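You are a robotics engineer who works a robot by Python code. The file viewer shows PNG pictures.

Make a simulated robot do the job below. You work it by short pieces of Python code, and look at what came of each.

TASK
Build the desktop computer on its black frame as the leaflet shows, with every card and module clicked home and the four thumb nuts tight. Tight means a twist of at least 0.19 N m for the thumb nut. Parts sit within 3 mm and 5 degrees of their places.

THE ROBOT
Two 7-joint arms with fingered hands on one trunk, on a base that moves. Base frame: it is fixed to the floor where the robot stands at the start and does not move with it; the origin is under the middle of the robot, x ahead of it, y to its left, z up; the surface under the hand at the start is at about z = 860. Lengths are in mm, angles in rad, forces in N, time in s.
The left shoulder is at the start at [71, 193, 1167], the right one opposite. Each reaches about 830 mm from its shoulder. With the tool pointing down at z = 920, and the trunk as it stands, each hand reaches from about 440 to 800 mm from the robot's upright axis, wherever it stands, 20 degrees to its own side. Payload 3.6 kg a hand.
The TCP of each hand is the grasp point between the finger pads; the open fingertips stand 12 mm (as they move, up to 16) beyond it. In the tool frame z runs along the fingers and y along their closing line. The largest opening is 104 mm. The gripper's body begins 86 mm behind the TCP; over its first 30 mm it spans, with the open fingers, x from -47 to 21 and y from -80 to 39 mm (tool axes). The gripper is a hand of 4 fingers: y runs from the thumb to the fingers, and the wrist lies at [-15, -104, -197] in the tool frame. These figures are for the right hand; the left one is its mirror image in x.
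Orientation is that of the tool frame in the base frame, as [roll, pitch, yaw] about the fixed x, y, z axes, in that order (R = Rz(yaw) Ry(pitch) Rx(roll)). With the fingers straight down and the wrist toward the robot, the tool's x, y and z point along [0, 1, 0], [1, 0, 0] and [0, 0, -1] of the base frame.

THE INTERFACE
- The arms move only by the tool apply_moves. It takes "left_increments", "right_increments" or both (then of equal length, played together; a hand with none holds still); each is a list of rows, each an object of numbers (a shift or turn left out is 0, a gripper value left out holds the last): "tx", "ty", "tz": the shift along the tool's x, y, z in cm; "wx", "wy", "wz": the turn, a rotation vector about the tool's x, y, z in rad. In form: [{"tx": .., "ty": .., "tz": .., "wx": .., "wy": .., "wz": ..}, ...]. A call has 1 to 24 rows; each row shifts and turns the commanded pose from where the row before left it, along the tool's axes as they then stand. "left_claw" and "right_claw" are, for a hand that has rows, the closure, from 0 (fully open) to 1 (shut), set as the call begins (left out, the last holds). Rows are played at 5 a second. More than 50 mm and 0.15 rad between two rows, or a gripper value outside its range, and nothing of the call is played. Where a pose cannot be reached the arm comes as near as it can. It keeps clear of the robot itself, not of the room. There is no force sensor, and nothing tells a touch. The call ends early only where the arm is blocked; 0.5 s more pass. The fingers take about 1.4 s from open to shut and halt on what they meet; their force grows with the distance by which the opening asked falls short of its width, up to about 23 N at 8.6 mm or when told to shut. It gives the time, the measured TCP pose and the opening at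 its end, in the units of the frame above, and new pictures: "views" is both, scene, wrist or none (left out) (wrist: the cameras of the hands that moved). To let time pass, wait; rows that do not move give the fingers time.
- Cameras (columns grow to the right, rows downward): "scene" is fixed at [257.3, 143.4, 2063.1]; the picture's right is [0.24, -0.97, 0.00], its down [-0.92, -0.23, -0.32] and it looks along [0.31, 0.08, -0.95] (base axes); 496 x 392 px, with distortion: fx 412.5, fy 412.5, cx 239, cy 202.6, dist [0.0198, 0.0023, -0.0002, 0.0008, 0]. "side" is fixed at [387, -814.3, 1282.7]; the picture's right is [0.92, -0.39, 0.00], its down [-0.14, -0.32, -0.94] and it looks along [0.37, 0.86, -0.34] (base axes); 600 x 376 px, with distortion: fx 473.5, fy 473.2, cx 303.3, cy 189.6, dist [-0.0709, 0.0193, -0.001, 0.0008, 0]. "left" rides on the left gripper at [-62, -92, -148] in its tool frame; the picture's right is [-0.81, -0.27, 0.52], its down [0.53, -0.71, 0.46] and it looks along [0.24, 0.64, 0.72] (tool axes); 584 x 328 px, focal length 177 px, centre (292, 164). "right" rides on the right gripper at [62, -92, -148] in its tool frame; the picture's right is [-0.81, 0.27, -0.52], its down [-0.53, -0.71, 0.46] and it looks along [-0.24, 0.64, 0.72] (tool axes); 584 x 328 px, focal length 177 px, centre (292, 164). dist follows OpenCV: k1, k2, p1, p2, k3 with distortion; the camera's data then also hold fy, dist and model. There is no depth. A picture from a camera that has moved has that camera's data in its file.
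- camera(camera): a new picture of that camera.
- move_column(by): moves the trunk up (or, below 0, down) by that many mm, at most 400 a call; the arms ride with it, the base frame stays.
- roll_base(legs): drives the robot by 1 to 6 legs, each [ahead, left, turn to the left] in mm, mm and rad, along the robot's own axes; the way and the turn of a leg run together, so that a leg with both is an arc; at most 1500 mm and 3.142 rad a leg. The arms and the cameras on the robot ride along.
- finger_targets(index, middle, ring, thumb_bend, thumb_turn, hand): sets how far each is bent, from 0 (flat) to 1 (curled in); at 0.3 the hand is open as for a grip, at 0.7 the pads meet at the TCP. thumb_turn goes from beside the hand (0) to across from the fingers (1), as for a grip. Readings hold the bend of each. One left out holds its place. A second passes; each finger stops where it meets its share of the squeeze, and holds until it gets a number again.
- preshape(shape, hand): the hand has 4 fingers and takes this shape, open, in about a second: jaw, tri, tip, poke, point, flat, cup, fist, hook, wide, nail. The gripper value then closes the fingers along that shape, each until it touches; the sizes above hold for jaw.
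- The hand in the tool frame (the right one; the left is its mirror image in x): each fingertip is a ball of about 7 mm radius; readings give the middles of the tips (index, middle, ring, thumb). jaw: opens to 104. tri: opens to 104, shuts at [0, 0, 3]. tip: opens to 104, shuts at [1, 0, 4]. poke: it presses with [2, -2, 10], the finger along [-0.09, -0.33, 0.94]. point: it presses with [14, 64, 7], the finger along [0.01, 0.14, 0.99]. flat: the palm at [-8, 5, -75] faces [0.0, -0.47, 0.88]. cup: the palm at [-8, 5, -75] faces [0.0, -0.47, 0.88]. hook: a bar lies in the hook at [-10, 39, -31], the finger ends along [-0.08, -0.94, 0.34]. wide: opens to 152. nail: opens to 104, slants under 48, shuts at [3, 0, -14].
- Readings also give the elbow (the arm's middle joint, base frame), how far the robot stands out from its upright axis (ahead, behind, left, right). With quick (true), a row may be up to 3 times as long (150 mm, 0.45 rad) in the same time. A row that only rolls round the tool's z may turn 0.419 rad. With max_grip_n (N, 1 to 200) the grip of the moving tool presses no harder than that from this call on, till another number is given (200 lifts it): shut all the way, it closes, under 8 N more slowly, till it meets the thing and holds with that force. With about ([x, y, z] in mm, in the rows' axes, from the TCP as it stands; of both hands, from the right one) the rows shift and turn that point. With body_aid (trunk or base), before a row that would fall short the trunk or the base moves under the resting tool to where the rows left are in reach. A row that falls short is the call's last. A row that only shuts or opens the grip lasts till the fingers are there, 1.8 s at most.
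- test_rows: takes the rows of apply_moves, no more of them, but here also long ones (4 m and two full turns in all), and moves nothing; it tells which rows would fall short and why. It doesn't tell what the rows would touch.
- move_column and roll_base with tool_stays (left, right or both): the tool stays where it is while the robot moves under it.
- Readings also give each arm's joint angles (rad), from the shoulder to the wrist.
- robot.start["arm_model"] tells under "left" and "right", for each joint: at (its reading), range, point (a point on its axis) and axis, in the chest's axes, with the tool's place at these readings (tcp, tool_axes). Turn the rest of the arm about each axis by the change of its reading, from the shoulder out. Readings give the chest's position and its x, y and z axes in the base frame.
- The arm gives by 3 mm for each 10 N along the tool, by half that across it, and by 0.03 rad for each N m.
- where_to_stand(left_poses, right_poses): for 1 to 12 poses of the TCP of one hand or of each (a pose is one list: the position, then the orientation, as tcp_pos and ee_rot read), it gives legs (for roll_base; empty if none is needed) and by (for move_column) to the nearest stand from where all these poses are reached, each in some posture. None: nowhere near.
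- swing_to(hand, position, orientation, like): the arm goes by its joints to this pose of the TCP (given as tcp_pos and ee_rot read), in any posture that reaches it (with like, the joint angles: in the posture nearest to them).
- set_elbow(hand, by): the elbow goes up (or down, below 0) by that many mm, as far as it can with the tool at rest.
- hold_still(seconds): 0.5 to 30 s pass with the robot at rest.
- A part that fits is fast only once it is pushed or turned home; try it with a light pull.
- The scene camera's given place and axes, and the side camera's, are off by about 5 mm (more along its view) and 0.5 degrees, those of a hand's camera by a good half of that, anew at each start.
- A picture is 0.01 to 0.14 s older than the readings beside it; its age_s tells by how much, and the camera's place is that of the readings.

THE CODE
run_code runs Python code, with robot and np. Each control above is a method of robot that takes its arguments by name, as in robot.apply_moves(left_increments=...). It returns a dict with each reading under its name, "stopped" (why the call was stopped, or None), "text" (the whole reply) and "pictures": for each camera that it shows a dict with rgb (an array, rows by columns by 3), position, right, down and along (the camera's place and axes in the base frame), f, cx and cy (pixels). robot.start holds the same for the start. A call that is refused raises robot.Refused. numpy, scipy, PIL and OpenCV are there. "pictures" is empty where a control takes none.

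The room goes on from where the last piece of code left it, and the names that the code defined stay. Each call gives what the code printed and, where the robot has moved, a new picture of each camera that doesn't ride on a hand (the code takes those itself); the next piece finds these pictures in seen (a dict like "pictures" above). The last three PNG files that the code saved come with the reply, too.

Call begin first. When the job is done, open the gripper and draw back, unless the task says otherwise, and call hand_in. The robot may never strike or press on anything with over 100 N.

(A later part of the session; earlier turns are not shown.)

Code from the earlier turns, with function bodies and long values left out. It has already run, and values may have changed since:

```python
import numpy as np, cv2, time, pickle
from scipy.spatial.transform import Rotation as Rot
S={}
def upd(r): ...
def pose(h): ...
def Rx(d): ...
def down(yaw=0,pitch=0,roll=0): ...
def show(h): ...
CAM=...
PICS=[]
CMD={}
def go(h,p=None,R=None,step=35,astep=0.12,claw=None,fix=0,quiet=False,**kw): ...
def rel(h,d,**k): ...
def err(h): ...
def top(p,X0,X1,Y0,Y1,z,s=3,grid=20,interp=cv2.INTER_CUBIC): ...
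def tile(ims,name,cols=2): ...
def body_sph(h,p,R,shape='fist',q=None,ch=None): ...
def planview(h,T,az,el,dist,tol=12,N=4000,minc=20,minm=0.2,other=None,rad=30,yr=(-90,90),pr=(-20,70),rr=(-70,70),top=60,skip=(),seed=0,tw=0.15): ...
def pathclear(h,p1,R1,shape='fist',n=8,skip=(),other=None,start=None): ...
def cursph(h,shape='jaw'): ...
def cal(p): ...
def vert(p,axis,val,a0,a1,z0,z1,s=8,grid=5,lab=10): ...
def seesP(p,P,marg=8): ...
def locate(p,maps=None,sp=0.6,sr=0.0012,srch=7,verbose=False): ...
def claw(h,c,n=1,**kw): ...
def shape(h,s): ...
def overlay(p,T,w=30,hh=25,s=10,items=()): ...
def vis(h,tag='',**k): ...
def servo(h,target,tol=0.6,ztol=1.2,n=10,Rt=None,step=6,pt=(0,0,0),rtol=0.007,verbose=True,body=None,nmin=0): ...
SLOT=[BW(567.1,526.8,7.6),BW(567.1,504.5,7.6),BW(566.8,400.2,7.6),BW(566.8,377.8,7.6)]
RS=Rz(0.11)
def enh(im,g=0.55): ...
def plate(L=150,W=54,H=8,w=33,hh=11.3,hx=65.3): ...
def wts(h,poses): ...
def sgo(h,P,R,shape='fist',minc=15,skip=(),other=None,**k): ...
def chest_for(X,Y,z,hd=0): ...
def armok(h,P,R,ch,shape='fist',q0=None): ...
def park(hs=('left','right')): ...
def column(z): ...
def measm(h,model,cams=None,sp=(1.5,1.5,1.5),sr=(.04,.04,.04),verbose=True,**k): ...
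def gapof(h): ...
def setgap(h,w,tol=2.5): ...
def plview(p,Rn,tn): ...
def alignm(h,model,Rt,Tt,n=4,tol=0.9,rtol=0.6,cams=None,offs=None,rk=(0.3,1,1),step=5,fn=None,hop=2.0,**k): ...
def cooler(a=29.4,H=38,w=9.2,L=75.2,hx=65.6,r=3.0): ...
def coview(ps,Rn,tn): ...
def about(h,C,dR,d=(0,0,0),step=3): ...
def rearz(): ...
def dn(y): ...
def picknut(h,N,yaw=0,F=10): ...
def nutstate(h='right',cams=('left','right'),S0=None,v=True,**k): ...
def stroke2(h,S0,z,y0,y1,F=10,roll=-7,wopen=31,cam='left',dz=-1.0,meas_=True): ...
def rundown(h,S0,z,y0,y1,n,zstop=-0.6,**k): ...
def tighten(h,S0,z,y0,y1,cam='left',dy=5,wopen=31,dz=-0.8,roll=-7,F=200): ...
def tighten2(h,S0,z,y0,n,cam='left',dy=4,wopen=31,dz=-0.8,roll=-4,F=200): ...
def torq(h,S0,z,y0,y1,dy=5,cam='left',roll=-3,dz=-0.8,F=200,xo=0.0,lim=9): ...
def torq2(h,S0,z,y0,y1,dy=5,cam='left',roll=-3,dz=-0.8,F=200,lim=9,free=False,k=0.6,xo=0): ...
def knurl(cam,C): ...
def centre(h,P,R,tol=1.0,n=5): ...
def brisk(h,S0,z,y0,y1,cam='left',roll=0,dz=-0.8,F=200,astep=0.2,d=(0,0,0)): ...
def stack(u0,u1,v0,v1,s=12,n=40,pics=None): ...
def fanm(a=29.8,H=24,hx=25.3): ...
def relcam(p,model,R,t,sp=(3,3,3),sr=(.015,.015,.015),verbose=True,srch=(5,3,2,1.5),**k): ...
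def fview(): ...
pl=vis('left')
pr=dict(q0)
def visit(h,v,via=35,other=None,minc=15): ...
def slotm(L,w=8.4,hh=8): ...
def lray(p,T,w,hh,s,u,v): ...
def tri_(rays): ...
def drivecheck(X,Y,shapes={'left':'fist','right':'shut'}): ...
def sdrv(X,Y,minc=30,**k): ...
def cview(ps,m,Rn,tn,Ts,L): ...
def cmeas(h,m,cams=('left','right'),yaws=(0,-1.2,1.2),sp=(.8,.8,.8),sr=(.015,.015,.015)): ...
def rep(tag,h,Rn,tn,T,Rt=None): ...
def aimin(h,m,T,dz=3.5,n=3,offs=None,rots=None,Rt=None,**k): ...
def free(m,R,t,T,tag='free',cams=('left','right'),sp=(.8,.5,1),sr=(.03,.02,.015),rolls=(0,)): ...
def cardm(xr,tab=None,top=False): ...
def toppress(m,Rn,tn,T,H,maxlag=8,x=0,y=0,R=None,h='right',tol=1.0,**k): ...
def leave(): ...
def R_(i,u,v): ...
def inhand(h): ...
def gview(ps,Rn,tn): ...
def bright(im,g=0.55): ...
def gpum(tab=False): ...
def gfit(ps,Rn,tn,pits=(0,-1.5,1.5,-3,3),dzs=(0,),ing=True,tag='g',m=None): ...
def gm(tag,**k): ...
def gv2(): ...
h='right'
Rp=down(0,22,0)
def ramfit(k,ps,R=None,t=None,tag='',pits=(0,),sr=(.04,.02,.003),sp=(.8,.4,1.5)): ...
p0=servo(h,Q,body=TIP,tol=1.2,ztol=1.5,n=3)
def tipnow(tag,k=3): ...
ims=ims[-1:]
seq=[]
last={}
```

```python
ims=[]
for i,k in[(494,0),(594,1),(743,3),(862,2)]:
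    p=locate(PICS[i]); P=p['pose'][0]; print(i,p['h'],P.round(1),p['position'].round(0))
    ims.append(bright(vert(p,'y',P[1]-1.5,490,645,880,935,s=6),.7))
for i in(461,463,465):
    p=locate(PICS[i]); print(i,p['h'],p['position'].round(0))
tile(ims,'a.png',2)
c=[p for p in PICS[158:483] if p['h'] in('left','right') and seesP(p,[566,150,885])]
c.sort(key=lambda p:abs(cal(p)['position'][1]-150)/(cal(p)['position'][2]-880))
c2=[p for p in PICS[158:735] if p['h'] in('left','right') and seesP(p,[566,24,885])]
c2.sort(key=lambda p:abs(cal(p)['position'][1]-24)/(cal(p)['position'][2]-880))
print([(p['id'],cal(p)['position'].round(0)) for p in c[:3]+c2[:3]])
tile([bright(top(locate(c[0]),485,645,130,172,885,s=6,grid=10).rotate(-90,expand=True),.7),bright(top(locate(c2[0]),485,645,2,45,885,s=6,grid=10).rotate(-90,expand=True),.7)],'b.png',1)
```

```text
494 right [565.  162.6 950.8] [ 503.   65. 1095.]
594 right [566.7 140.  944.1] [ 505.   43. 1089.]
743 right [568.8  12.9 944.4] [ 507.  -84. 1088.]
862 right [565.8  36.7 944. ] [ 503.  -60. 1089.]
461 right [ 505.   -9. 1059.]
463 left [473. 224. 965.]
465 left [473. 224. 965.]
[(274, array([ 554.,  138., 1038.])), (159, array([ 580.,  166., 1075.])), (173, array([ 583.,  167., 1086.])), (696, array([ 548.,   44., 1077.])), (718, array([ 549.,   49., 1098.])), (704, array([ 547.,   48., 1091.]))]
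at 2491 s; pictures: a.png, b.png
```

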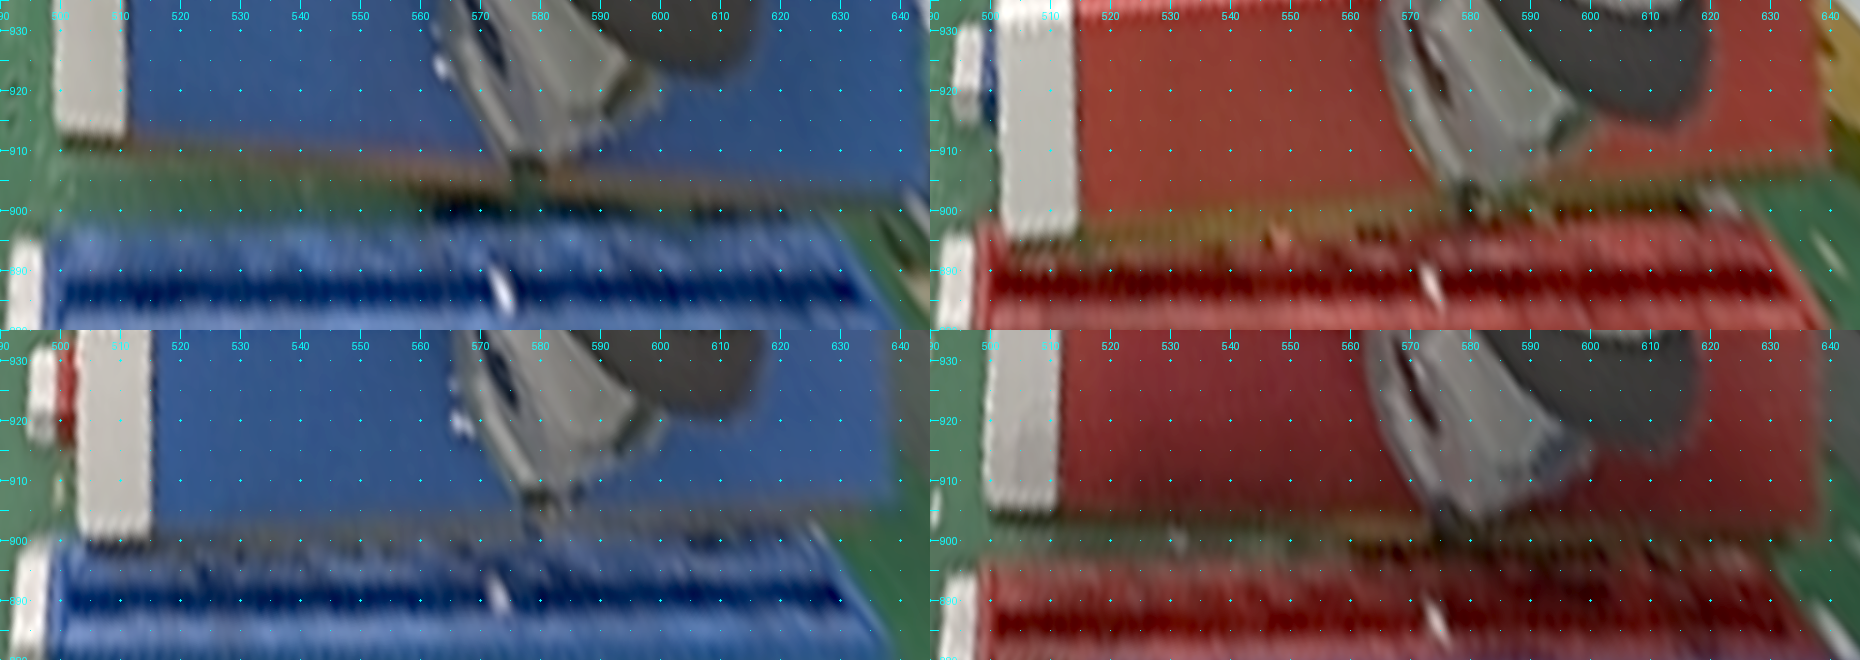

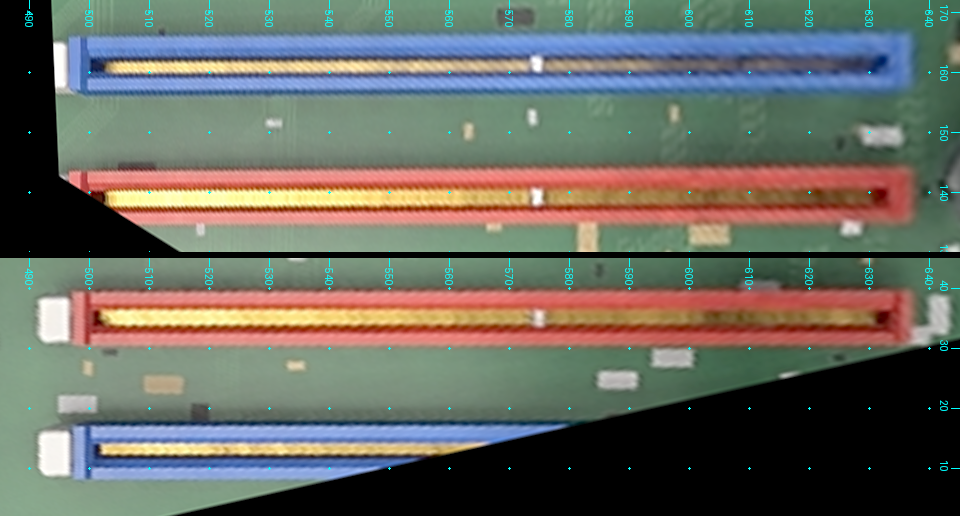

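```python
sgo(h,np.array([540,0,1010.]),down(0),minc=15)
sdrv(110,-60,minc=10)
shape(h,'tip'); claw(h,1,max_grip_n=23); upd(robot.hold_still(seconds=0.7)); print(S[h+'_fingertips'],S[h+'_bend'])
ft=np.array(S[h+'_fingertips']); mid=(ft[0]+ft[3])/2; print(mid)
Rq=down(0)
Q=np.array([567,SLOT[3][1]-0.7,920.3+7])
print(sgo(h,Q+[0,0,25]-Rq@mid,Rq,'fist',minc=5,step=15))
p0=servo(h,Q+[0,0,5],body=(np.eye(3),mid),Rt=Rq,tol=0.8,ztol=1.5,n=5,rtol=0.02)
Rn,t2,m=ramfit(3,[p0],tag='before',pits=(0,1))
tile([overlay(p0,[545,20,910],60,45,8,[(m,Rn,t2)])],'a.png',1); show(h)
```

```text
drive clear [(150.1, 'pur'), (49.8, 'cooler')]
base [111.1 -55.7  -0.1]
[[1.8, 2.2, 4.5], [-9.5, -2.7, -57.7], [-25.3, -4.0, -65.1], [-2.5, -4.7, 1.9]] [0.7, 1.0, 1.0, 0.7, 1.0]
[-0.35 -1.25  3.2 ]
((11.7, 'cooler'), np.float64(0.45), np.float64(0.0))
servo 2 [-0.2 -2.5 20.8] [-0.2 -0.2  0.2] rot [-9. -8.  2.]
before ram 3 [-0.1  0.3 -6.8] rot [3.  0.8 0. ] front -5.8 rear -7.7 sc 0.74
right pos [568.4  12.6 934.1] ypr [ 0.1  0.3 -0.4] w 0.0 q [1.316, 0.208, -1.51, 1.726, 0.433, -1.55, 1.487] elb [ 414. -286. 1140.] t 2502.5
at 2503 s; pictures: scene, side, a.png
```

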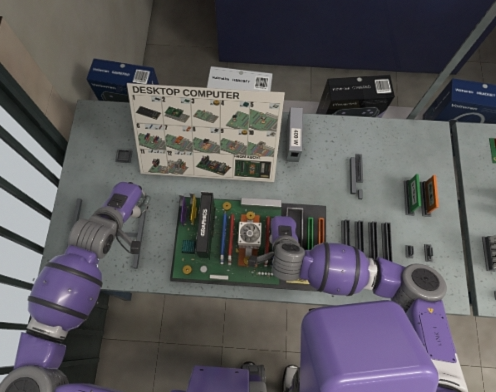

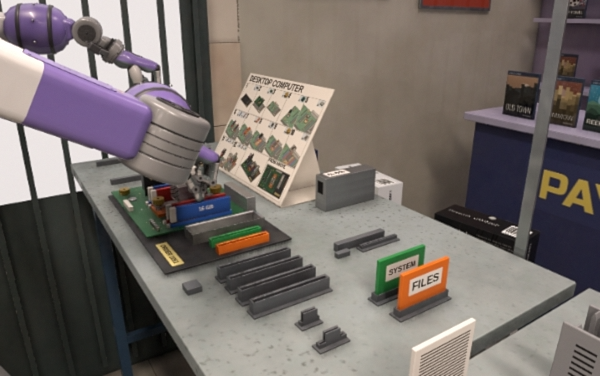

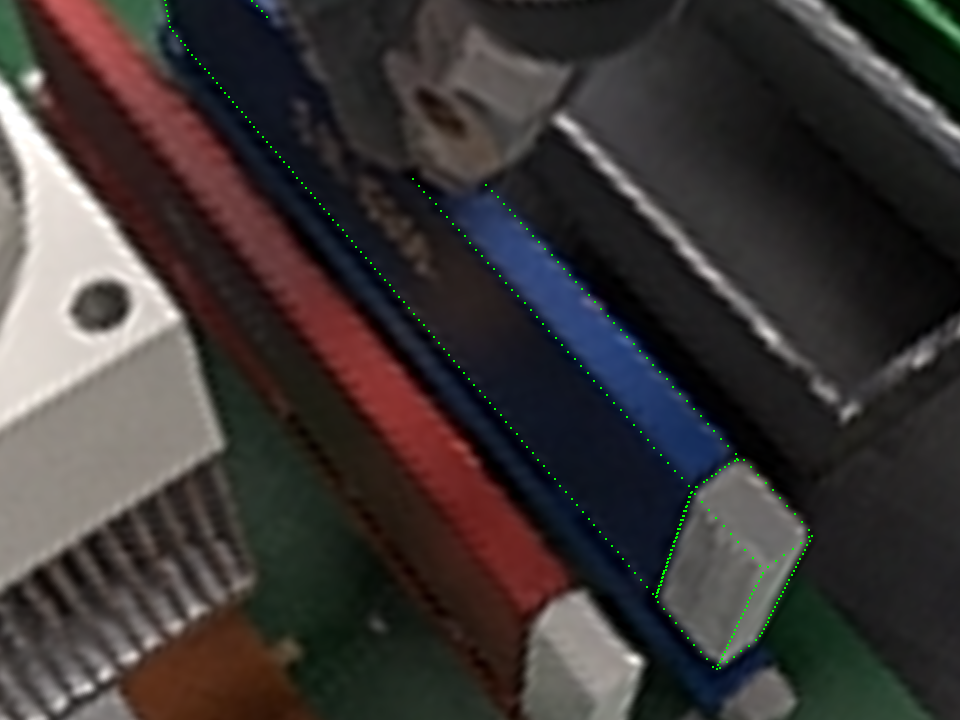

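```python
claw(h,1,max_grip_n=10)
othr=body_sph('right',CMD[h][0]-[0,0,8],Rq,'fist',np.array(S['right_joint angles']))
VL=[]
for az,el,d,tol in[(165,14,(100,190),12),(140,16,(100,190),12)]:
    v=planview('left',[503,14,905],az,el,d,rad=24,minc=20,N=14000,yr=(-115,70),other=othr,tol=tol,pr=(-10,90),rr=(-80,80)); VL.append(v)
    if v: print(pathclear('left',*v,other=othr),(v[0]+v[1]@CAM['left']['c']).round(0))
```

```text
view left res 2.11 [496. 164. 941.] [ 8.3 53.3 24.8] q [ 0.22  0.67 -0.99  2.06 -1.3  -1.56  1.42] clear (21.5, 'cooler')
((-6.0, 'gpuin'), np.float64(0.15), np.float64(0.0)) [373.  27. 932.]
view left res 1.5 [535. 114. 988.] [-34.4  71.   23.2] q [ 1.    1.03 -1.9   1.96 -1.52 -1.43  2.21] clear (22.7, 'other')
((6.5, 'gpuin'), np.float64(0.3), np.float64(0.0)) [358.  96. 938.]
at 2503 s; pictures: scene, side
```

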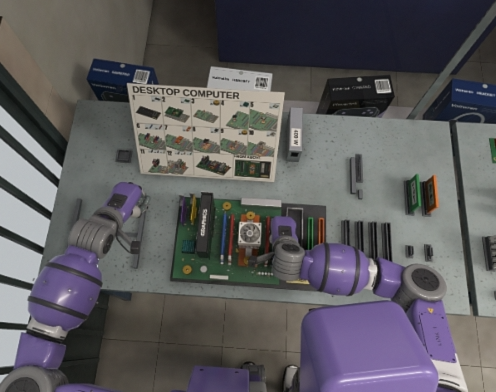

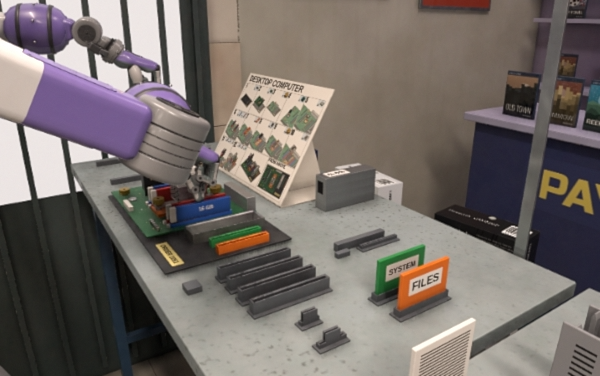

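```python
vl=VL[0]; oth=cursph('right','fist')
W=[(np.array([520,330,1050.]),down(0,40,15)),(np.array([490,200,1040.]),down(8,50,22)),(vl[0]+[-12,0,30],vl[1]),(vl[0]+[-4,0,3],vl[1])]
st=None
for w in W: print(pathclear('left',*w,other=oth,start=st)); st=w
for w in W: sgo('left',*w,other=oth,minc=15,step=20)
show('left')
pl=vis('left'); print(pl['n']); pr=vis('right')
Rn,t2,m=ramfit(3,[pl,pr],tag='both',pits=(0,1))
tile([overlay(pl,[503,20,912],35,38,10,[(m,Rn,t2)])],'a.png',1)
```

```text
((96.3, 'gpuin'), np.float64(0.14), np.float64(0.0))
((38.9, 'other'), np.float64(0.01), np.float64(0.1))
((29.2, 'other'), np.float64(0.07), np.float64(0.1))
((25.3, 'cooler'), np.float64(0.34), np.float64(0.0))
Traceback (most recent call last):
  File "code332", line 5, in <module>
    for w in W: sgo('left',*w,other=oth,minc=15,step=20)
                ~~~^^^^^^^^^^^^^^^^^^^^^^^^^^^^^^^^^^^^^
  File "code165", line 4, in sgo
    if c[0][0]<minc or c[2]>1.0 or c[1]<0.08: raise RuntimeError(('no way',h,c))
                                              ^^^^^^^^^^^^^^^^^^^^^^^^^^^^^^^^^^
RuntimeError: ('no way', 'left', ((38.9, 'other'), np.float64(0.01), np.float64(0.1)))
at 2505 s; pictures: scene, side
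```

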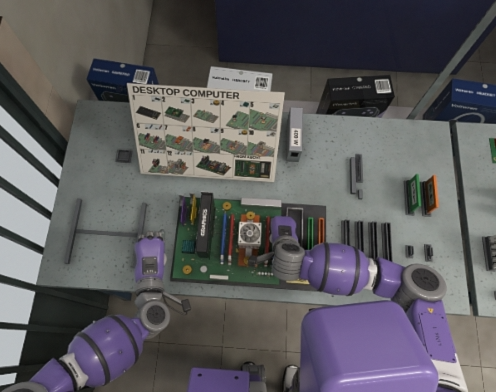

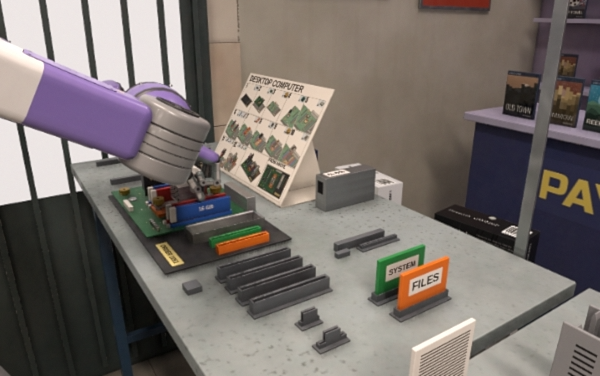

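```python
sgo(h,CMD[h][0]+[0,-10,70],Rq,minc=-10,step=15)
sdrv(65,-60,minc=10)
oth=cursph('right','fist'); st=None
W=[(np.array([480,200,1020.]),down(8,50,22)),(vl[0]+[-12,0,30],vl[1]),(vl[0]+[-4,0,3],vl[1])]
print(sgo(h,np.array([567,0,990.]),Rq,minc=10,step=20)); oth=cursph('right','fist')
for w in W: print(pathclear('left',*w,other=oth,start=st)); st=w
for w in W: sgo('left',*w,other=oth,minc=15,step=20)
show('left')
pl=vis('left'); print(pl['n']); pr=vis('right')
Rn,t2,m=ramfit(3,[pl,pr],tag='both',pits=(0,1))
tile([overlay(pl,[503,20,912],35,38,10,[(m,Rn,t2)])],'a.png',1)
```

```text
drive clear [(97.3, 'gpuin'), (47.2, 'cooler')]
base [ 68.6 -64.3  -0.1]
((43.8, 'cooler'), np.float64(0.45), np.float64(0.0))
((51.8, 'gpuin'), np.float64(0.09), np.float64(0.1))
((37.0, 'gpuin'), np.float64(0.2), np.float64(0.0))
((25.3, 'cooler'), np.float64(0.43), np.float64(0.0))
left pos [493.1 163.6 941.1] ypr [ 8.2 53.6 25.1] w 0.1 q [0.616, 0.745, -1.342, 1.974, -1.052, -1.749, 1.532] elb [ 194.  321. 1056.] t 2516.3
24
both ram 3 [-0.   0.6 -4.9] rot [2.1 0.5 0.1] front -4.3 rear -5.5 sc 0.74
at 2517 s; pictures: scene, side, a.png
```

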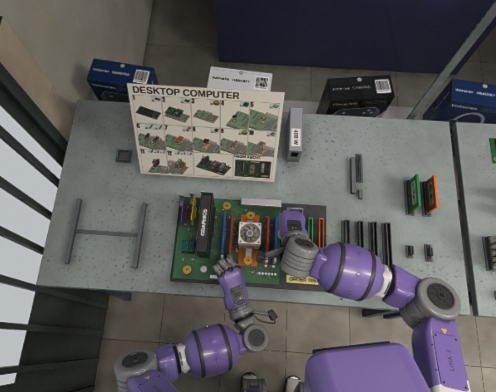

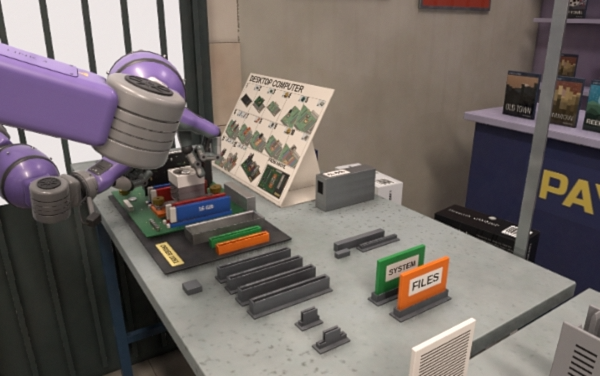

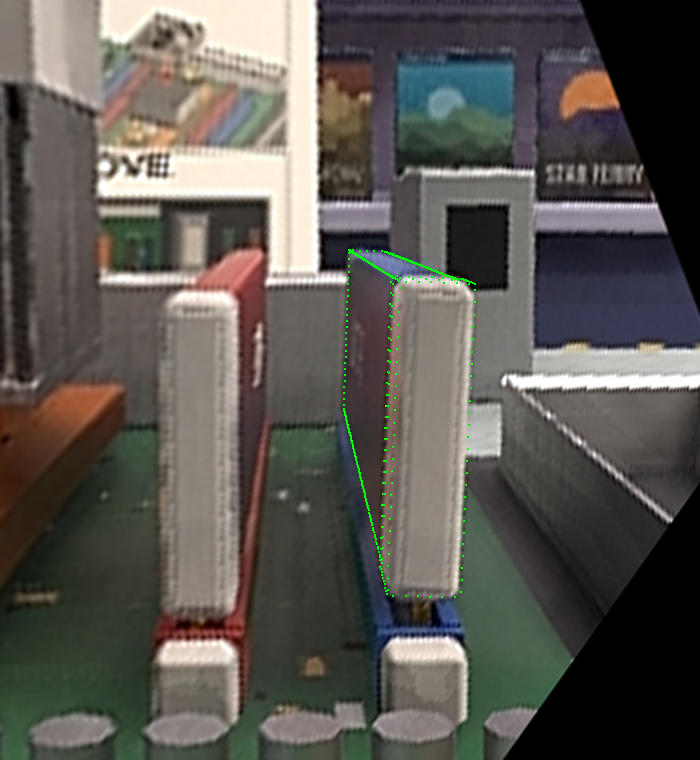

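```python
shape(h,'tri'); claw(h,1,max_grip_n=10); upd(robot.hold_still(seconds=0.7)); print(S[h+'_fingertips'])
ft=np.array(S[h+'_fingertips']); mid=np.array([(ft[0,0]+ft[1,0])/4+ft[3,0]/2,0,3.0]); print(mid)
Q=np.array([562,SLOT[3][1]-0.8,921+7]); oth=cursph('left','fist')
print(sgo(h,Q+[0,0,20]-Rq@mid,Rq,'fist',minc=5,step=15,other=oth))
p0=servo(h,Q+[0,0,4],body=(np.eye(3),mid),Rt=Rq,tol=0.8,ztol=1.5,n=5,rtol=0.02)
ims=[]; e0=err(h)[2]
def rstep(k,tag,show_=True):
    global Rn,t2
    pl=vis('left'); pr=vis('right'); Rn,t2,m=ramfit(k,[pl,pr],R=Rn,t=t2,tag=tag,pits=(0,-.7,.7),sr=(.03,.012,.003))
    print('     F',round((err(h)[2]-e0)*3.3),'err',err(h)[:3],'tips',np.array(S[h+'_fingertips'])[[0,1,3]].tolist())
    if show_: ims.append(overlay(pl,[503,SLOT[k][1]+4,915],22,40,8,[(m,Rn,t2)]))
    return Rot.from_matrix(Rn@RS.T).as_rotvec(degrees=True)[0]
for dz in(5,2.5,2.5):
    rel(h,[0,0,-dz],step=2.5,quiet=True); rx=rstep(3,'press')
tile(ims,'a.png',4)
```

```text
[[9.2, 3.4, 3.8], [-9.7, 2.3, 2.6], [-24.7, -6.7, -63.4], [-0.2, -4.2, 2.1]]
[-0.225  0.     3.   ]
((10.2, 'cooler'), np.float64(0.47), np.float64(0.0))
servo 6 [-1.6  1.3 -0.7] [-0.5 -1.9  1.7] [-0.5 -1.6  1.6] rot [2. 1. 1.]
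press ram 3 [-0.5  0.8 -5.1] rot [0.3 0.6 0.1] front -4.4 rear -5.8 sc 0.7
     F 8 err [-1.8  0.2  5.7] tips [[8.1, 3.1, 4.0], [-9.7, 2.3, 2.6], [-0.2, -4.2, 2.1]]
press ram 3 [-0.5  0.8 -5.3] rot [-2.1 -0.2  0.2] front -5.5 rear -5.1 sc 0.67
     F 13 err [-0.5  1.1  7. ] tips [[8.1, 3.1, 4.0], [-9.7, 2.3, 2.6], [-0.2, -4.2, 2.1]]
press ram 3 [-0.3  0.8 -5.2] rot [-2.4 -0.5  0.3] front -5.7 rear -4.6 sc 0.64
     F 20 err [-0.5  1.3  9.4] tips [[8.1, 3.1, 4.0], [-9.7, 2.3, 2.6], [-0.2, -4.2, 2.1]]
at 2531 s; pictures: scene, side, a.png
```

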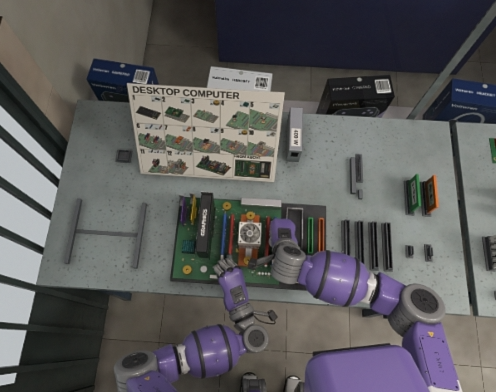

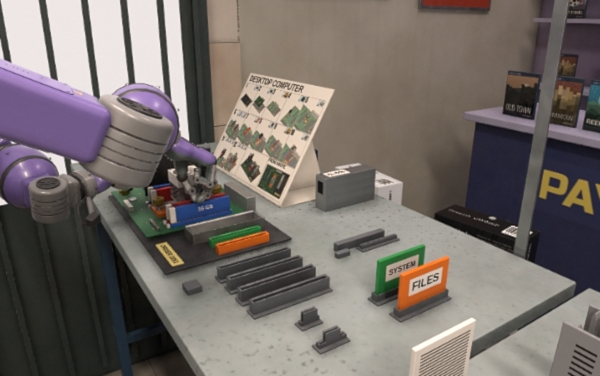

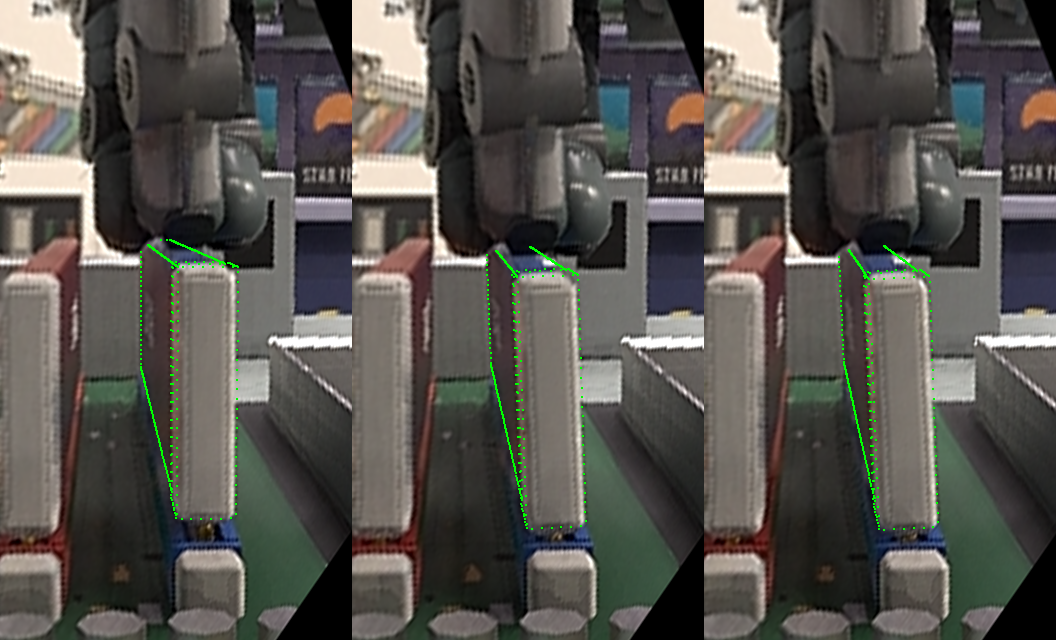

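```python
def rstep(k,tag,show_=True):
    global Rn,t2
    pl=vis('left'); Rn,t2,m=ramfit(k,[pl],R=Rn,t=t2,tag=tag,pits=(0,),sr=(.03,.004,.002),sp=(.3,.4,1))
    print('     F',round((err(h)[2]-e0)*3.3),'err',err(h)[:3],'tips',np.array(S[h+'_fingertips'])[[0,1,3]].tolist())
    if show_: ims.append(overlay(pl,[503,SLOT[k][1]+4,915],20,40,8,[(m,Rn,t2)]))
    return Rot.from_matrix(Rn@RS.T).as_rotvec(degrees=True)[0]
ims=[]; Rn=Rx(-2.4)@RS; t2=SLOT[3]+[0.35,0,-6]
rx=rstep(3,'now',False)
for i in range(6):
    F=(err(h)[2]-e0)*3.3
    if F>48: break
    rel(h,[0,np.clip(np.radians(rx)*32,-1.5,1.5) if abs(rx)>.7 else 0,-2.3 if abs(rx)<2 else -0.6],step=2.5,quiet=True); rx=rstep(3,'press')
    if abs(rx)>5: break
tile(ims,'a.png',6)
```

```text
now ram 3 [ 0.   0.5 -5.9] rot [-2.6  0.   0.1] front -5.8 rear -5.9 sc 0.66
     F 20 err [-0.5  1.3  9.4] tips [[8.1, 3.1, 4.0], [-9.7, 2.3, 2.6], [-0.2, -4.2, 2.1]]
press ram 3 [ 0.1  0.6 -5.9] rot [-2.7  0.1  0.1] front -5.8 rear -6.0 sc 0.61
     F 22 err [-0.7  2.5  9.9] tips [[8.1, 3.1, 4.0], [-9.7, 2.3, 2.6], [-0.2, -4.2, 2.1]]
press ram 3 [ 0.1  0.6 -5.8] rot [-1.   0.1  0.2] front -5.6 rear -5.9 sc 0.69
     F 19 err [-1.5  3.2  9. ] tips [[8.1, 3.1, 4.0], [-9.7, 2.3, 2.6], [1.0, -4.1, 2.1]]
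press ram 3 [ 0.1  0.8 -6. ] rot [-0.8  0.1  0.2] front -5.9 rear -6.1 sc 0.68
     F 26 err [-1.5  3.7 11.2] tips [[8.1, 3.1, 4.0], [-9.7, 2.3, 2.6], [0.2, -4.6, 1.6]]
press ram 3 [ 0.1  0.8 -5.9] rot [-0.7  0.1  0.3] front -5.8 rear -6.1 sc 0.69
     F 34 err [-1.7  4.  13.4] tips [[8.1, 3.1, 4.0], [-9.7, 2.3, 2.6], [0.8, -2.7, 1.6]]
press ram 3 [ 0.2  0.8 -5.9] rot [-0.8  0.1  0.2] front -5.8 rear -6.0 sc 0.69
     F 41 err [-1.8  4.1 15.6] tips [[8.1, 3.1, 4.0], [-9.7, 2.3, 2.6], [0.8, -2.7, 1.6]]
press ram 3 [ 0.2  0.7 -5.9] rot [-1.4  0.1  0.3] front -5.8 rear -6.0 sc 0.7
     F 50 err [-1.5  4.9 18.4] tips [[8.1, 3.1, 4.0], [-9.7, 2.3, 2.6], [0.8, -2.8, 1.0]]
at 2534 s; pictures: scene, side, a.png
```

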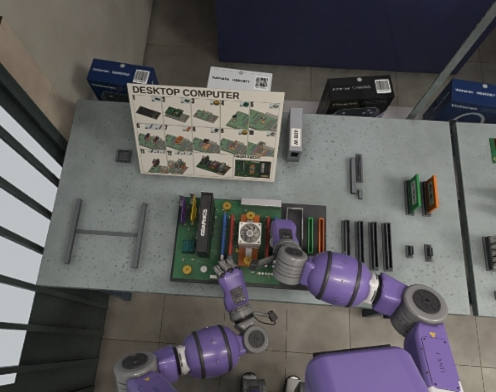

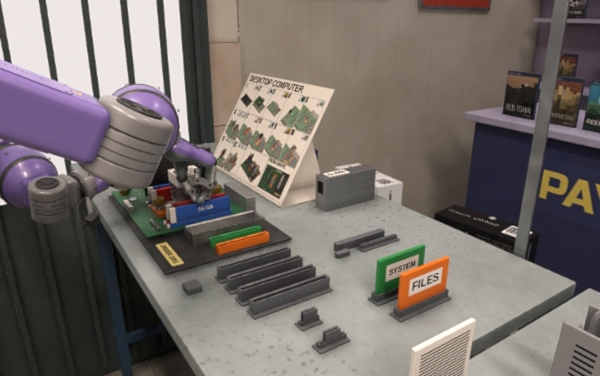

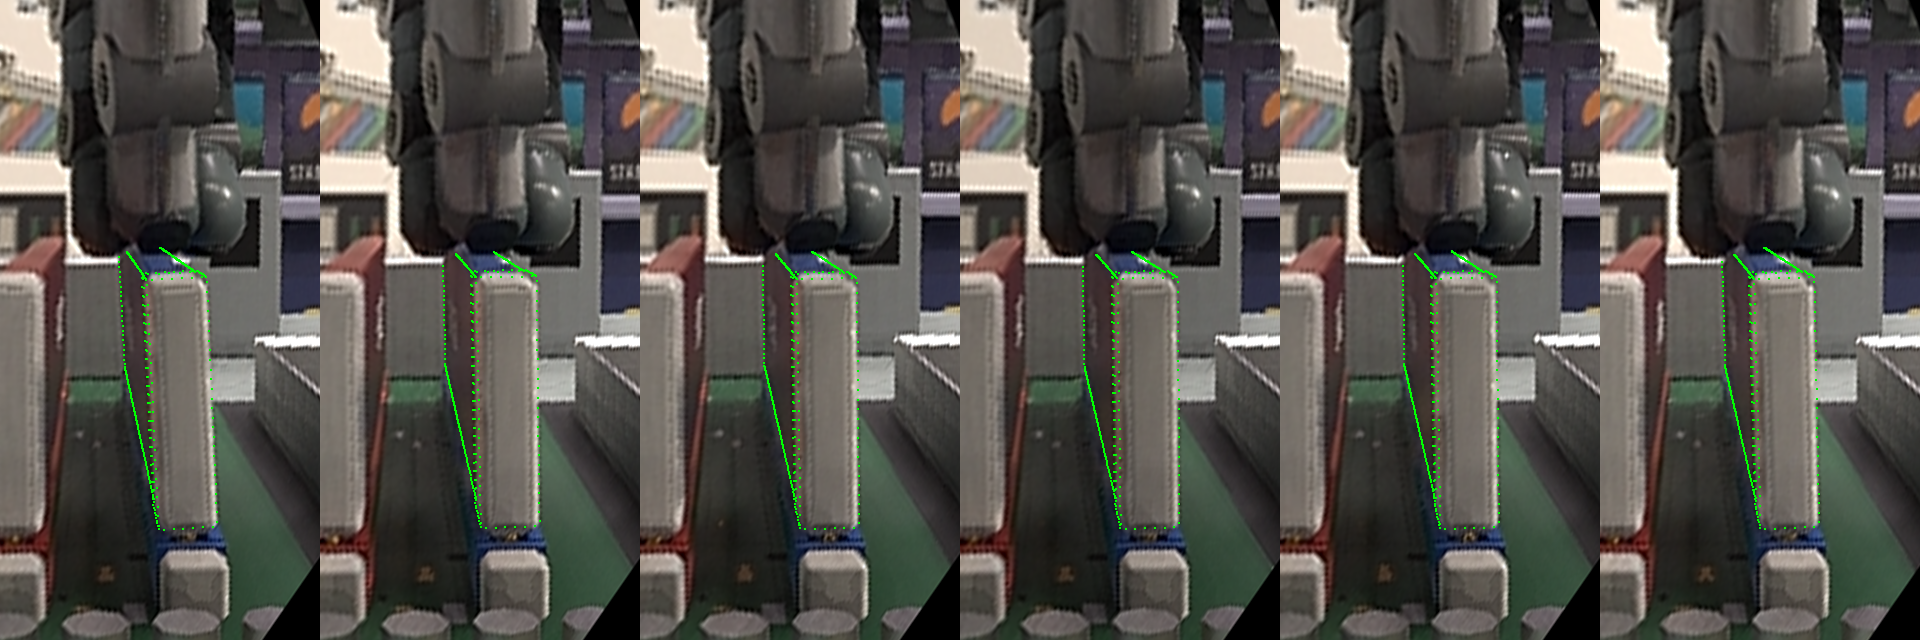

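```python
ims=[]
rel(h,[0,2.5,11],step=3,quiet=True); rx=rstep(3,'light')
for dy in(-1.3,-1.3,1.3,1.3,1.3):
    rel(h,[0,dy,0],step=1.5,quiet=True); rx=rstep(3,'y%+.1f'%dy); print('     tcp y',pose(h)[0][1].round(1),'cmd',CMD[h][0][1].round(1))
tile(ims,'a.png',6)
```

```text
light ram 3 [ 0.2  0.8 -6. ] rot [0.1 0.1 0.2] front -5.9 rear -6.1 sc 0.68
     F 15 err [-1.4  1.3  7.8] tips [[8.1, 3.1, 4.0], [-9.7, 2.3, 2.6], [0.3, -3.7, 1.6]]
y-1.3 ram 3 [ 0.3  0.9 -5.9] rot [2.5 0.1 0.2] front -5.8 rear -6.0 sc 0.72
     F 15 err [-2.3  0.5  7.7] tips [[8.1, 3.1, 4.0], [-9.7, 2.3, 2.6], [0.6, -3.1, 2.3]]
     tcp y 10.4 cmd 9.9
y-1.3 ram 3 [ 0.3  1.  -5.9] rot [4.9 0.1 0.2] front -5.8 rear -6.0 sc 0.7
     F 19 err [-1.8  0.3  8.9] tips [[8.1, 3.1, 4.0], [-10.0, 1.3, 2.8], [-0.3, -3.2, 2.1]]
     tcp y 8.9 cmd 8.6
y+1.3 ram 3 [ 0.3  1.1 -6. ] rot [5.  0.1 0.2] front -5.9 rear -6.1 sc 0.77
     F 16 err [-0.7 -0.1  8.1] tips [[8.1, 3.1, 4.0], [-10.0, 1.3, 2.8], [0.3, -3.5, 2.1]]
     tcp y 9.7 cmd 9.9
y+1.3 ram 3 [ 0.3  1.1 -6.1] rot [2.6 0.1 0.2] front -5.9 rear -6.2 sc 0.76
     F 19 err [-1.5  0.8  9. ] tips [[8.1, 3.1, 4.0], [-10.0, 1.3, 2.8], [0.3, -3.5, 2.1]]
     tcp y 12.0 cmd 11.2
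y+1.3 ram 3 [ 0.4  1.1 -6.1] rot [0.8 0.1 0.2] front -5.9 rear -6.2 sc 0.66
     F 17 err [-1.3  0.5  8.4] tips [[8.1, 3.1, 4.0], [-10.0, 1.3, 2.8], [0.3, -3.5, 2.1]]
     tcp y 13.0 cmd 12.5
at 2538 s; pictures: scene, side, a.png
```

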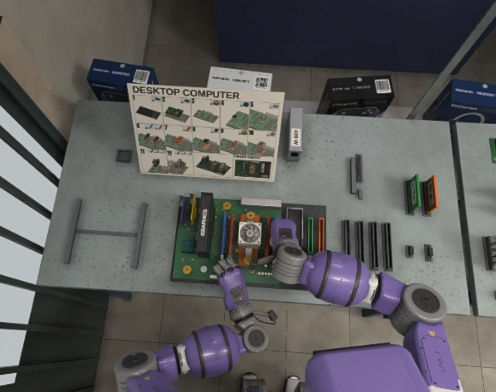

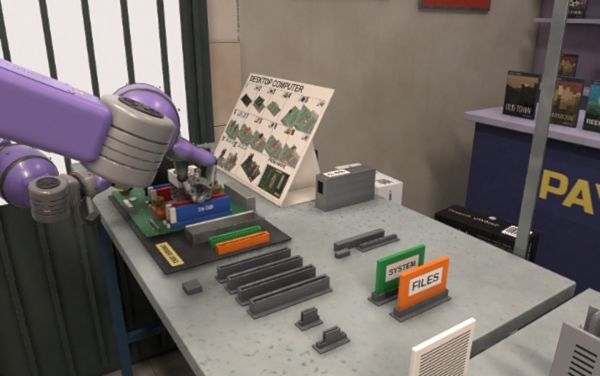

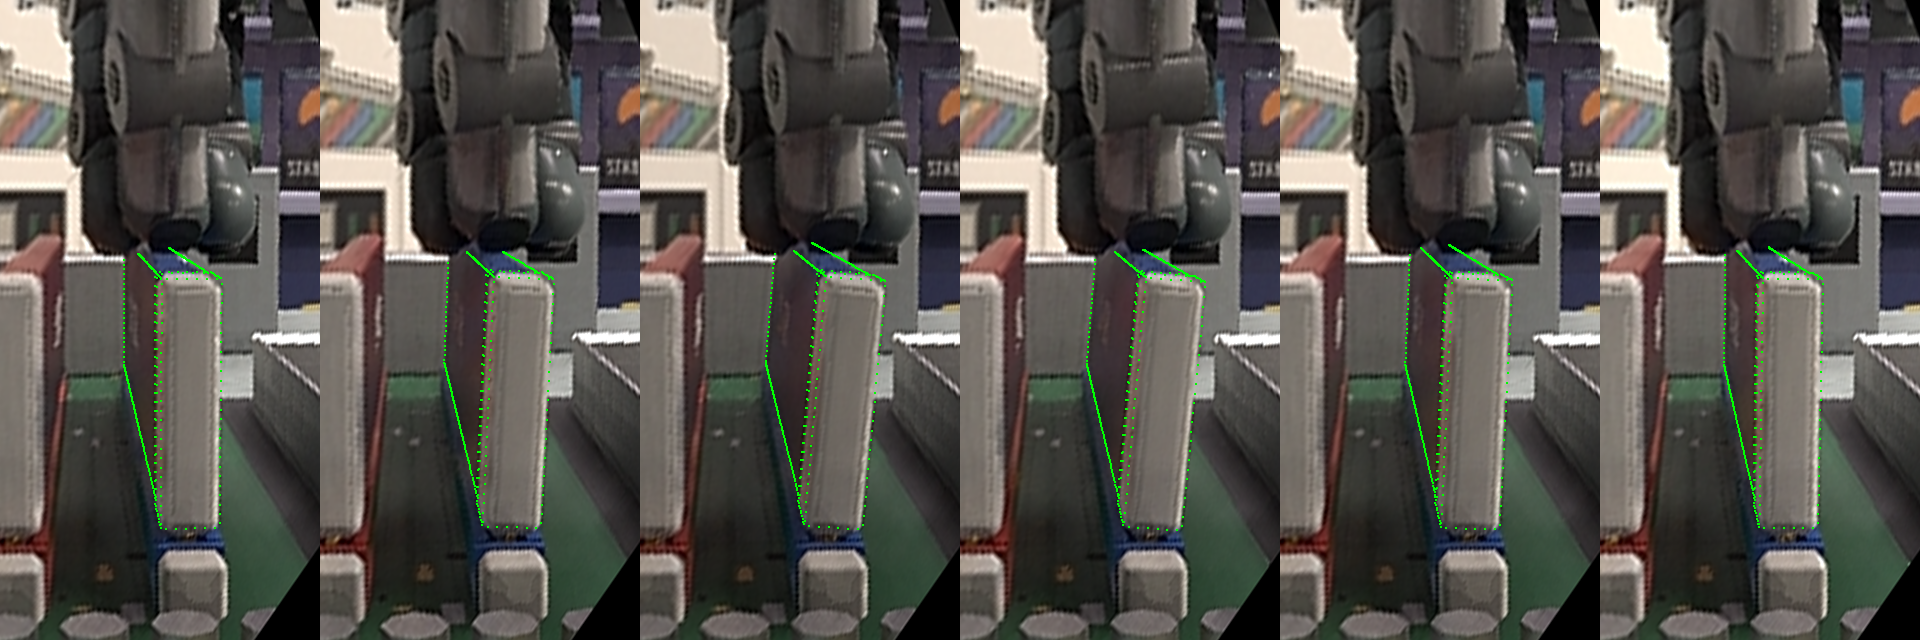

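```python
def rampress(k,X,Fmax=42,wig=True,h_='right'):
    global e0,ims,Rn,t2
    rx=Rot.from_matrix(Rn@RS.T).as_rotvec(degrees=True)[0]
    ft=np.array(S[h+'_fingertips']); mid=np.array([(ft[0,0]+ft[1,0])/4+ft[3,0]/2,0,3.0])
    Q=np.array([X,SLOT[k][1]-np.radians(rx)*36,920.3+7])
    go(h,np.r_[CMD[h][0][:2],max(CMD[h][0][2],942)],step=5,quiet=True)
    sgo(h,Q+[0,0,12]-Rq@mid,Rq,'fist',minc=0,step=15,other=cursph('left','fist'))
    servo(h,Q+[0,0,4],body=(np.eye(3),mid),Rt=Rq,tol=1.0,ztol=1.5,n=4,rtol=0.02); e0=err(h)[2]
    rel(h,[0,0,-6],step=2.5,quiet=True); rx=rstep(k,'touch',False)
    for i in range(10):
        F=(err(h)[2]-e0)*3.3
        if F>Fmax-3 and abs(rx)<1.3: break
        rel(h,[0,np.clip(np.radians(rx)*32,-1.5,1.5) if abs(rx)>.7 else 0,0 if F>Fmax-3 else (-3 if abs(rx)<2 else -0.6)],step=2.5,quiet=True); rx=rstep(k,'press',False)
        if abs(rx)>6: break
    rstep(k,'full')
    return rx
ims=[]
rel(h,[0,0,14],step=4,quiet=True); rstep(3,'off')
rampress(3,622)
tile(ims,'a.png',6)
```

```text
off ram 3 [ 0.4  1.  -5.9] rot [2.3 0.1 0.2] front -5.8 rear -6.1 sc 0.78
     F -9 err [-0.8 -0.8  0.5] tips [[9.2, 3.4, 4.4], [-8.8, 1.3, 3.0], [0.2, -3.9, 1.6]]
servo 5 [-1.2 -2.1 -0.9] [-1.8 -1.4  1.1] [-0.   1.9  0.6] rot [-0. -2.  1.]
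touch ram 3 [ 0.4  0.9 -6.1] rot [0.6 0.1 0.2] front -6.0 rear -6.2 sc 0.73
     F 8 err [-0.5 -0.2  4.2] tips [[9.2, 3.4, 4.4], [-9.2, 1.7, 3.6], [0.2, -3.9, 1.6]]
press ram 3 [ 0.5  0.8 -6.1] rot [-0.8  0.1  0.2] front -5.9 rear -6.2 sc 0.71
     F 21 err [-0.3  1.3  8.2] tips [[8.1, 3.1, 3.5], [-9.2, 1.7, 3.6], [0.7, -2.4, 2.2]]
press ram 3 [ 0.5  0.8 -6. ] rot [-1.5  0.1  0.2] front -5.9 rear -6.2 sc 0.71
     F 30 err [-0.5  2.  11.1] tips [[8.1, 3.1, 3.5], [-9.2, 1.7, 3.6], [0.7, -2.4, 2.2]]
press ram 3 [ 0.5  0.8 -5.9] rot [-1.7  0.1  0.1] front -5.8 rear -6.1 sc 0.69
     F 40 err [-0.8  2.6 13.9] tips [[8.1, 3.1, 3.5], [-9.2, 1.7, 3.6], [1.8, -1.4, 0.6]]
press ram 3 [ 0.6  0.7 -5.9] rot [-1.8  0.1  0.1] front -5.8 rear -6.1 sc 0.68
     F 35 err [-0.8  2.6 12.5] tips [[8.1, 3.1, 3.5], [-9.2, 1.7, 3.6], [1.8, -1.4, 0.6]]
press ram 3 [ 0.6  0.8 -6. ] rot [-1.5  0.1  0.1] front -5.9 rear -6.1 sc 0.69
     F 45 err [-0.8  3.4 15.5] tips [[8.1, 3.1, 3.5], [-9.2, 1.7, 3.6], [1.8, -1.4, 0.6]]
press ram 3 [ 0.7  0.8 -6. ] rot [-1.7  0.1  0.1] front -5.9 rear -6.1 sc 0.63
     F 45 err [-0.7  4.3 15.4] tips [[8.1, 3.1, 3.5], [-9.2, 1.7, 3.6], [1.8, -1.4, 0.6]]
press ram 3 [ 0.7  0.8 -6. ] rot [-1.1  0.1  0.1] front -5.9 rear -6.1 sc 0.77
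     F 47 err [-1.   4.1 16.1] tips [[8.1, 3.1, 3.5], [-9.2, 1.7, 3.6], [2.4, -2.1, 1.2]]
full ram 3 [ 0.8  0.8 -6. ] rot [-1.   0.1  0.1] front -5.9 rear -6.1 sc 0.74
     F 47 err [-1.   4.1 16.1] tips [[8.1, 3.1, 3.5], [-9.2, 1.7, 3.6], [2.4, -2.1, 1.2]]
at 2549 s; pictures: scene, side, a.png
```

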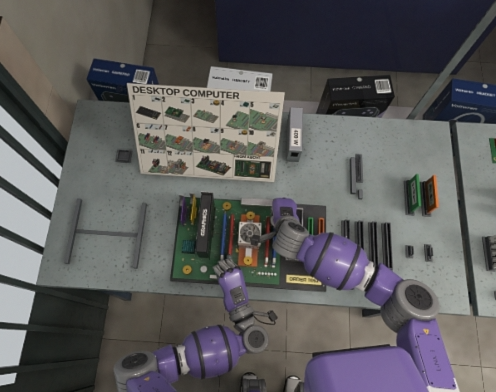

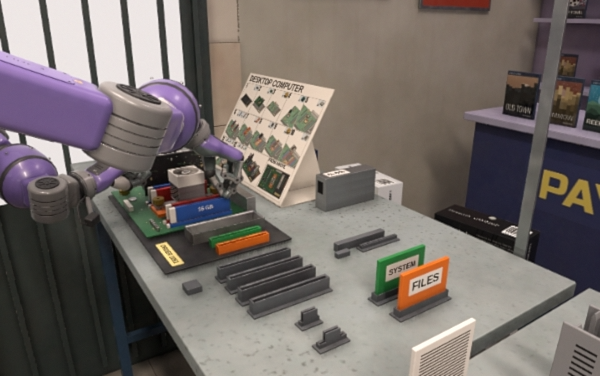

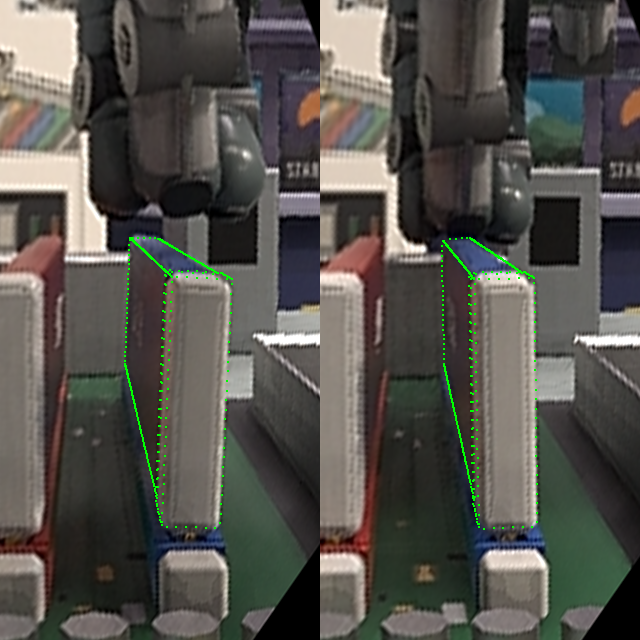

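```python
def unload(k,F_to=0):
    dz=(err(h)[2]-e0)-F_to/3.3; rel(h,[0,0.27*dz,dz],step=3,quiet=True); return rstep(k,'unload',False)
def wiggle(k,dys=(-1.3,1.3)):
    for dy in dys:
        rel(h,[0,dy,0],step=1.5,quiet=True); rx=rstep(k,'y%+.1f'%dy,False)
    return rx
ims=[]
unload(3,0); rel(h,[0,0,8],step=4,quiet=True); rstep(3,'off')
rampress(3,514)
unload(3,15); wiggle(3,(-1.3,-1.0,1.3,1.0))
tile(ims,'a.png',6)
```

```text
unload ram 3 [ 0.8  0.8 -6. ] rot [2.4 0.  0.1] front -6.0 rear -6.1 sc 0.76
     F 5 err [-0.1 -0.5  3.4] tips [[8.1, 3.1, 3.5], [-9.2, 1.7, 3.6], [0.0, -1.3, 2.0]]
off ram 3 [ 0.8  0.9 -6. ] rot [ 2.5 -0.1  0.1] front -6.1 rear -5.9 sc 0.78
     F -3 err [-0.9 -1.   1. ] tips [[8.1, 3.1, 3.5], [-9.2, 1.7, 3.6], [0.0, -1.3, 2.0]]
servo 5 [ 1.4  1.1 -0.6] [ 1.3  2.4 -1.4] [-0.2 -0.6  0.5] rot [ 2. -4. -2.]
touch ram 3 [ 0.9  1.  -5.5] rot [ 1.6 -0.   0.1] front -5.5 rear -5.5 sc 0.75
     F 12 err [-1.5 -0.3  4.5] tips [[8.1, 3.1, 3.5], [-9.2, 1.7, 3.6], [0.0, -1.3, 2.0]]
press ram 3 [ 0.9  1.  -5.3] rot [-0.3 -0.   0.1] front -5.3 rear -5.3 sc 0.81
     F 20 err [-0.7 -0.3  6.9] tips [[8.1, 3.1, 3.5], [-9.2, 1.7, 3.6], [0.6, -1.4, 1.3]]
press ram 3 [ 0.9  1.  -5.4] rot [-2.8 -0.   0.1] front -5.4 rear -5.3 sc 0.61
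     F 30 err [-1.6  2.3 10. ] tips [[8.1, 3.1, 3.5], [-9.2, 1.7, 3.6], [0.6, -1.4, 1.3]]
press ram 3 [ 0.9  0.9 -5.3] rot [-1.9 -0.   0.1] front -5.3 rear -5.2 sc 0.78
     F 30 err [-1.   0.7 10.1] tips [[8.1, 3.1, 3.5], [-9.2, 1.7, 3.6], [0.6, -1.4, 1.3]]
press ram 3 [ 0.9  0.9 -5.4] rot [-1.9 -0.   0.1] front -5.4 rear -5.3 sc 0.71
     F 40 err [-1.2  1.7 12.9] tips [[8.1, 3.1, 3.5], [-9.2, 1.7, 3.6], [0.6, -1.4, 1.3]]
press ram 3 [ 0.9  0.9 -5.3] rot [-1.9 -0.1  0.1] front -5.4 rear -5.3 sc 0.77
     F 40 err [-1.2  2.6 12.9] tips [[8.1, 3.1, 3.5], [-9.2, 1.7, 3.6], [0.6, -1.4, 1.3]]
press ram 3 [ 1.   0.9 -5.3] rot [ 0.3 -0.1  0.1] front -5.3 rear -5.2 sc 0.73
     F 44 err [-0.8  3.6 14.1] tips [[8.1, 3.1, 3.5], [-9.2, 1.7, 3.6], [0.6, -1.4, 1.3]]
full ram 3 [ 1.   1.  -5.3] rot [ 0.5 -0.1  0.1] front -5.3 rear -5.2 sc 0.69
     F 44 err [-0.8  3.6 14.1] tips [[8.1, 3.1, 3.5], [-9.2, 1.7, 3.6], [0.6, -1.4, 1.3]]
unload ram 3 [ 1.   1.  -5.3] rot [ 1.4 -0.   0.1] front -5.4 rear -5.3 sc 0.64
     F 16 err [-0.3  1.3  5.9] tips [[8.1, 3.1, 3.5], [-9.2, 0.6, 2.6], [0.6, -1.4, 1.3]]
y-1.3 ram 3 [ 1.   1.  -5.2] rot [ 2.6 -0.   0.2] front -5.3 rear -5.2 sc 0.75
     F 14 err [-1.1  1.8  5.1] tips [[8.1, 3.1, 3.5], [-9.2, 0.6, 2.6], [0.6, -1.4, 1.3]]
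y-1.0 ram 3 [ 1.   1.  -5.5] rot [ 3.8 -0.   0.2] front -5.5 rear -5.4 sc 0.61
     F 23 err [-2.2  2.   7.8] tips [[8.1, 3.1, 3.5], [-9.2, 0.6, 2.6], [0.6, -1.4, 1.3]]
y+1.3 ram 3 [ 1.   1.  -5.4] rot [ 4.2 -0.   0.2] front -5.5 rear -5.4 sc 0.59
     F 23 err [-2.4  0.9  7.8] tips [[8.1, 3.1, 3.5], [-9.2, 0.6, 2.6], [0.6, -1.4, 1.3]]
y+1.0 ram 3 [ 1.1  1.1 -5.5] rot [ 2.6 -0.   0.2] front -5.5 rear -5.4 sc 0.63
     F 18 err [-1.1  0.8  6.3] tips [[8.1, 3.1, 3.5], [-9.2, 0.6, 2.6], [0.6, -1.4, 1.3]]
at 2565 s; pictures: scene, side, a.png
```

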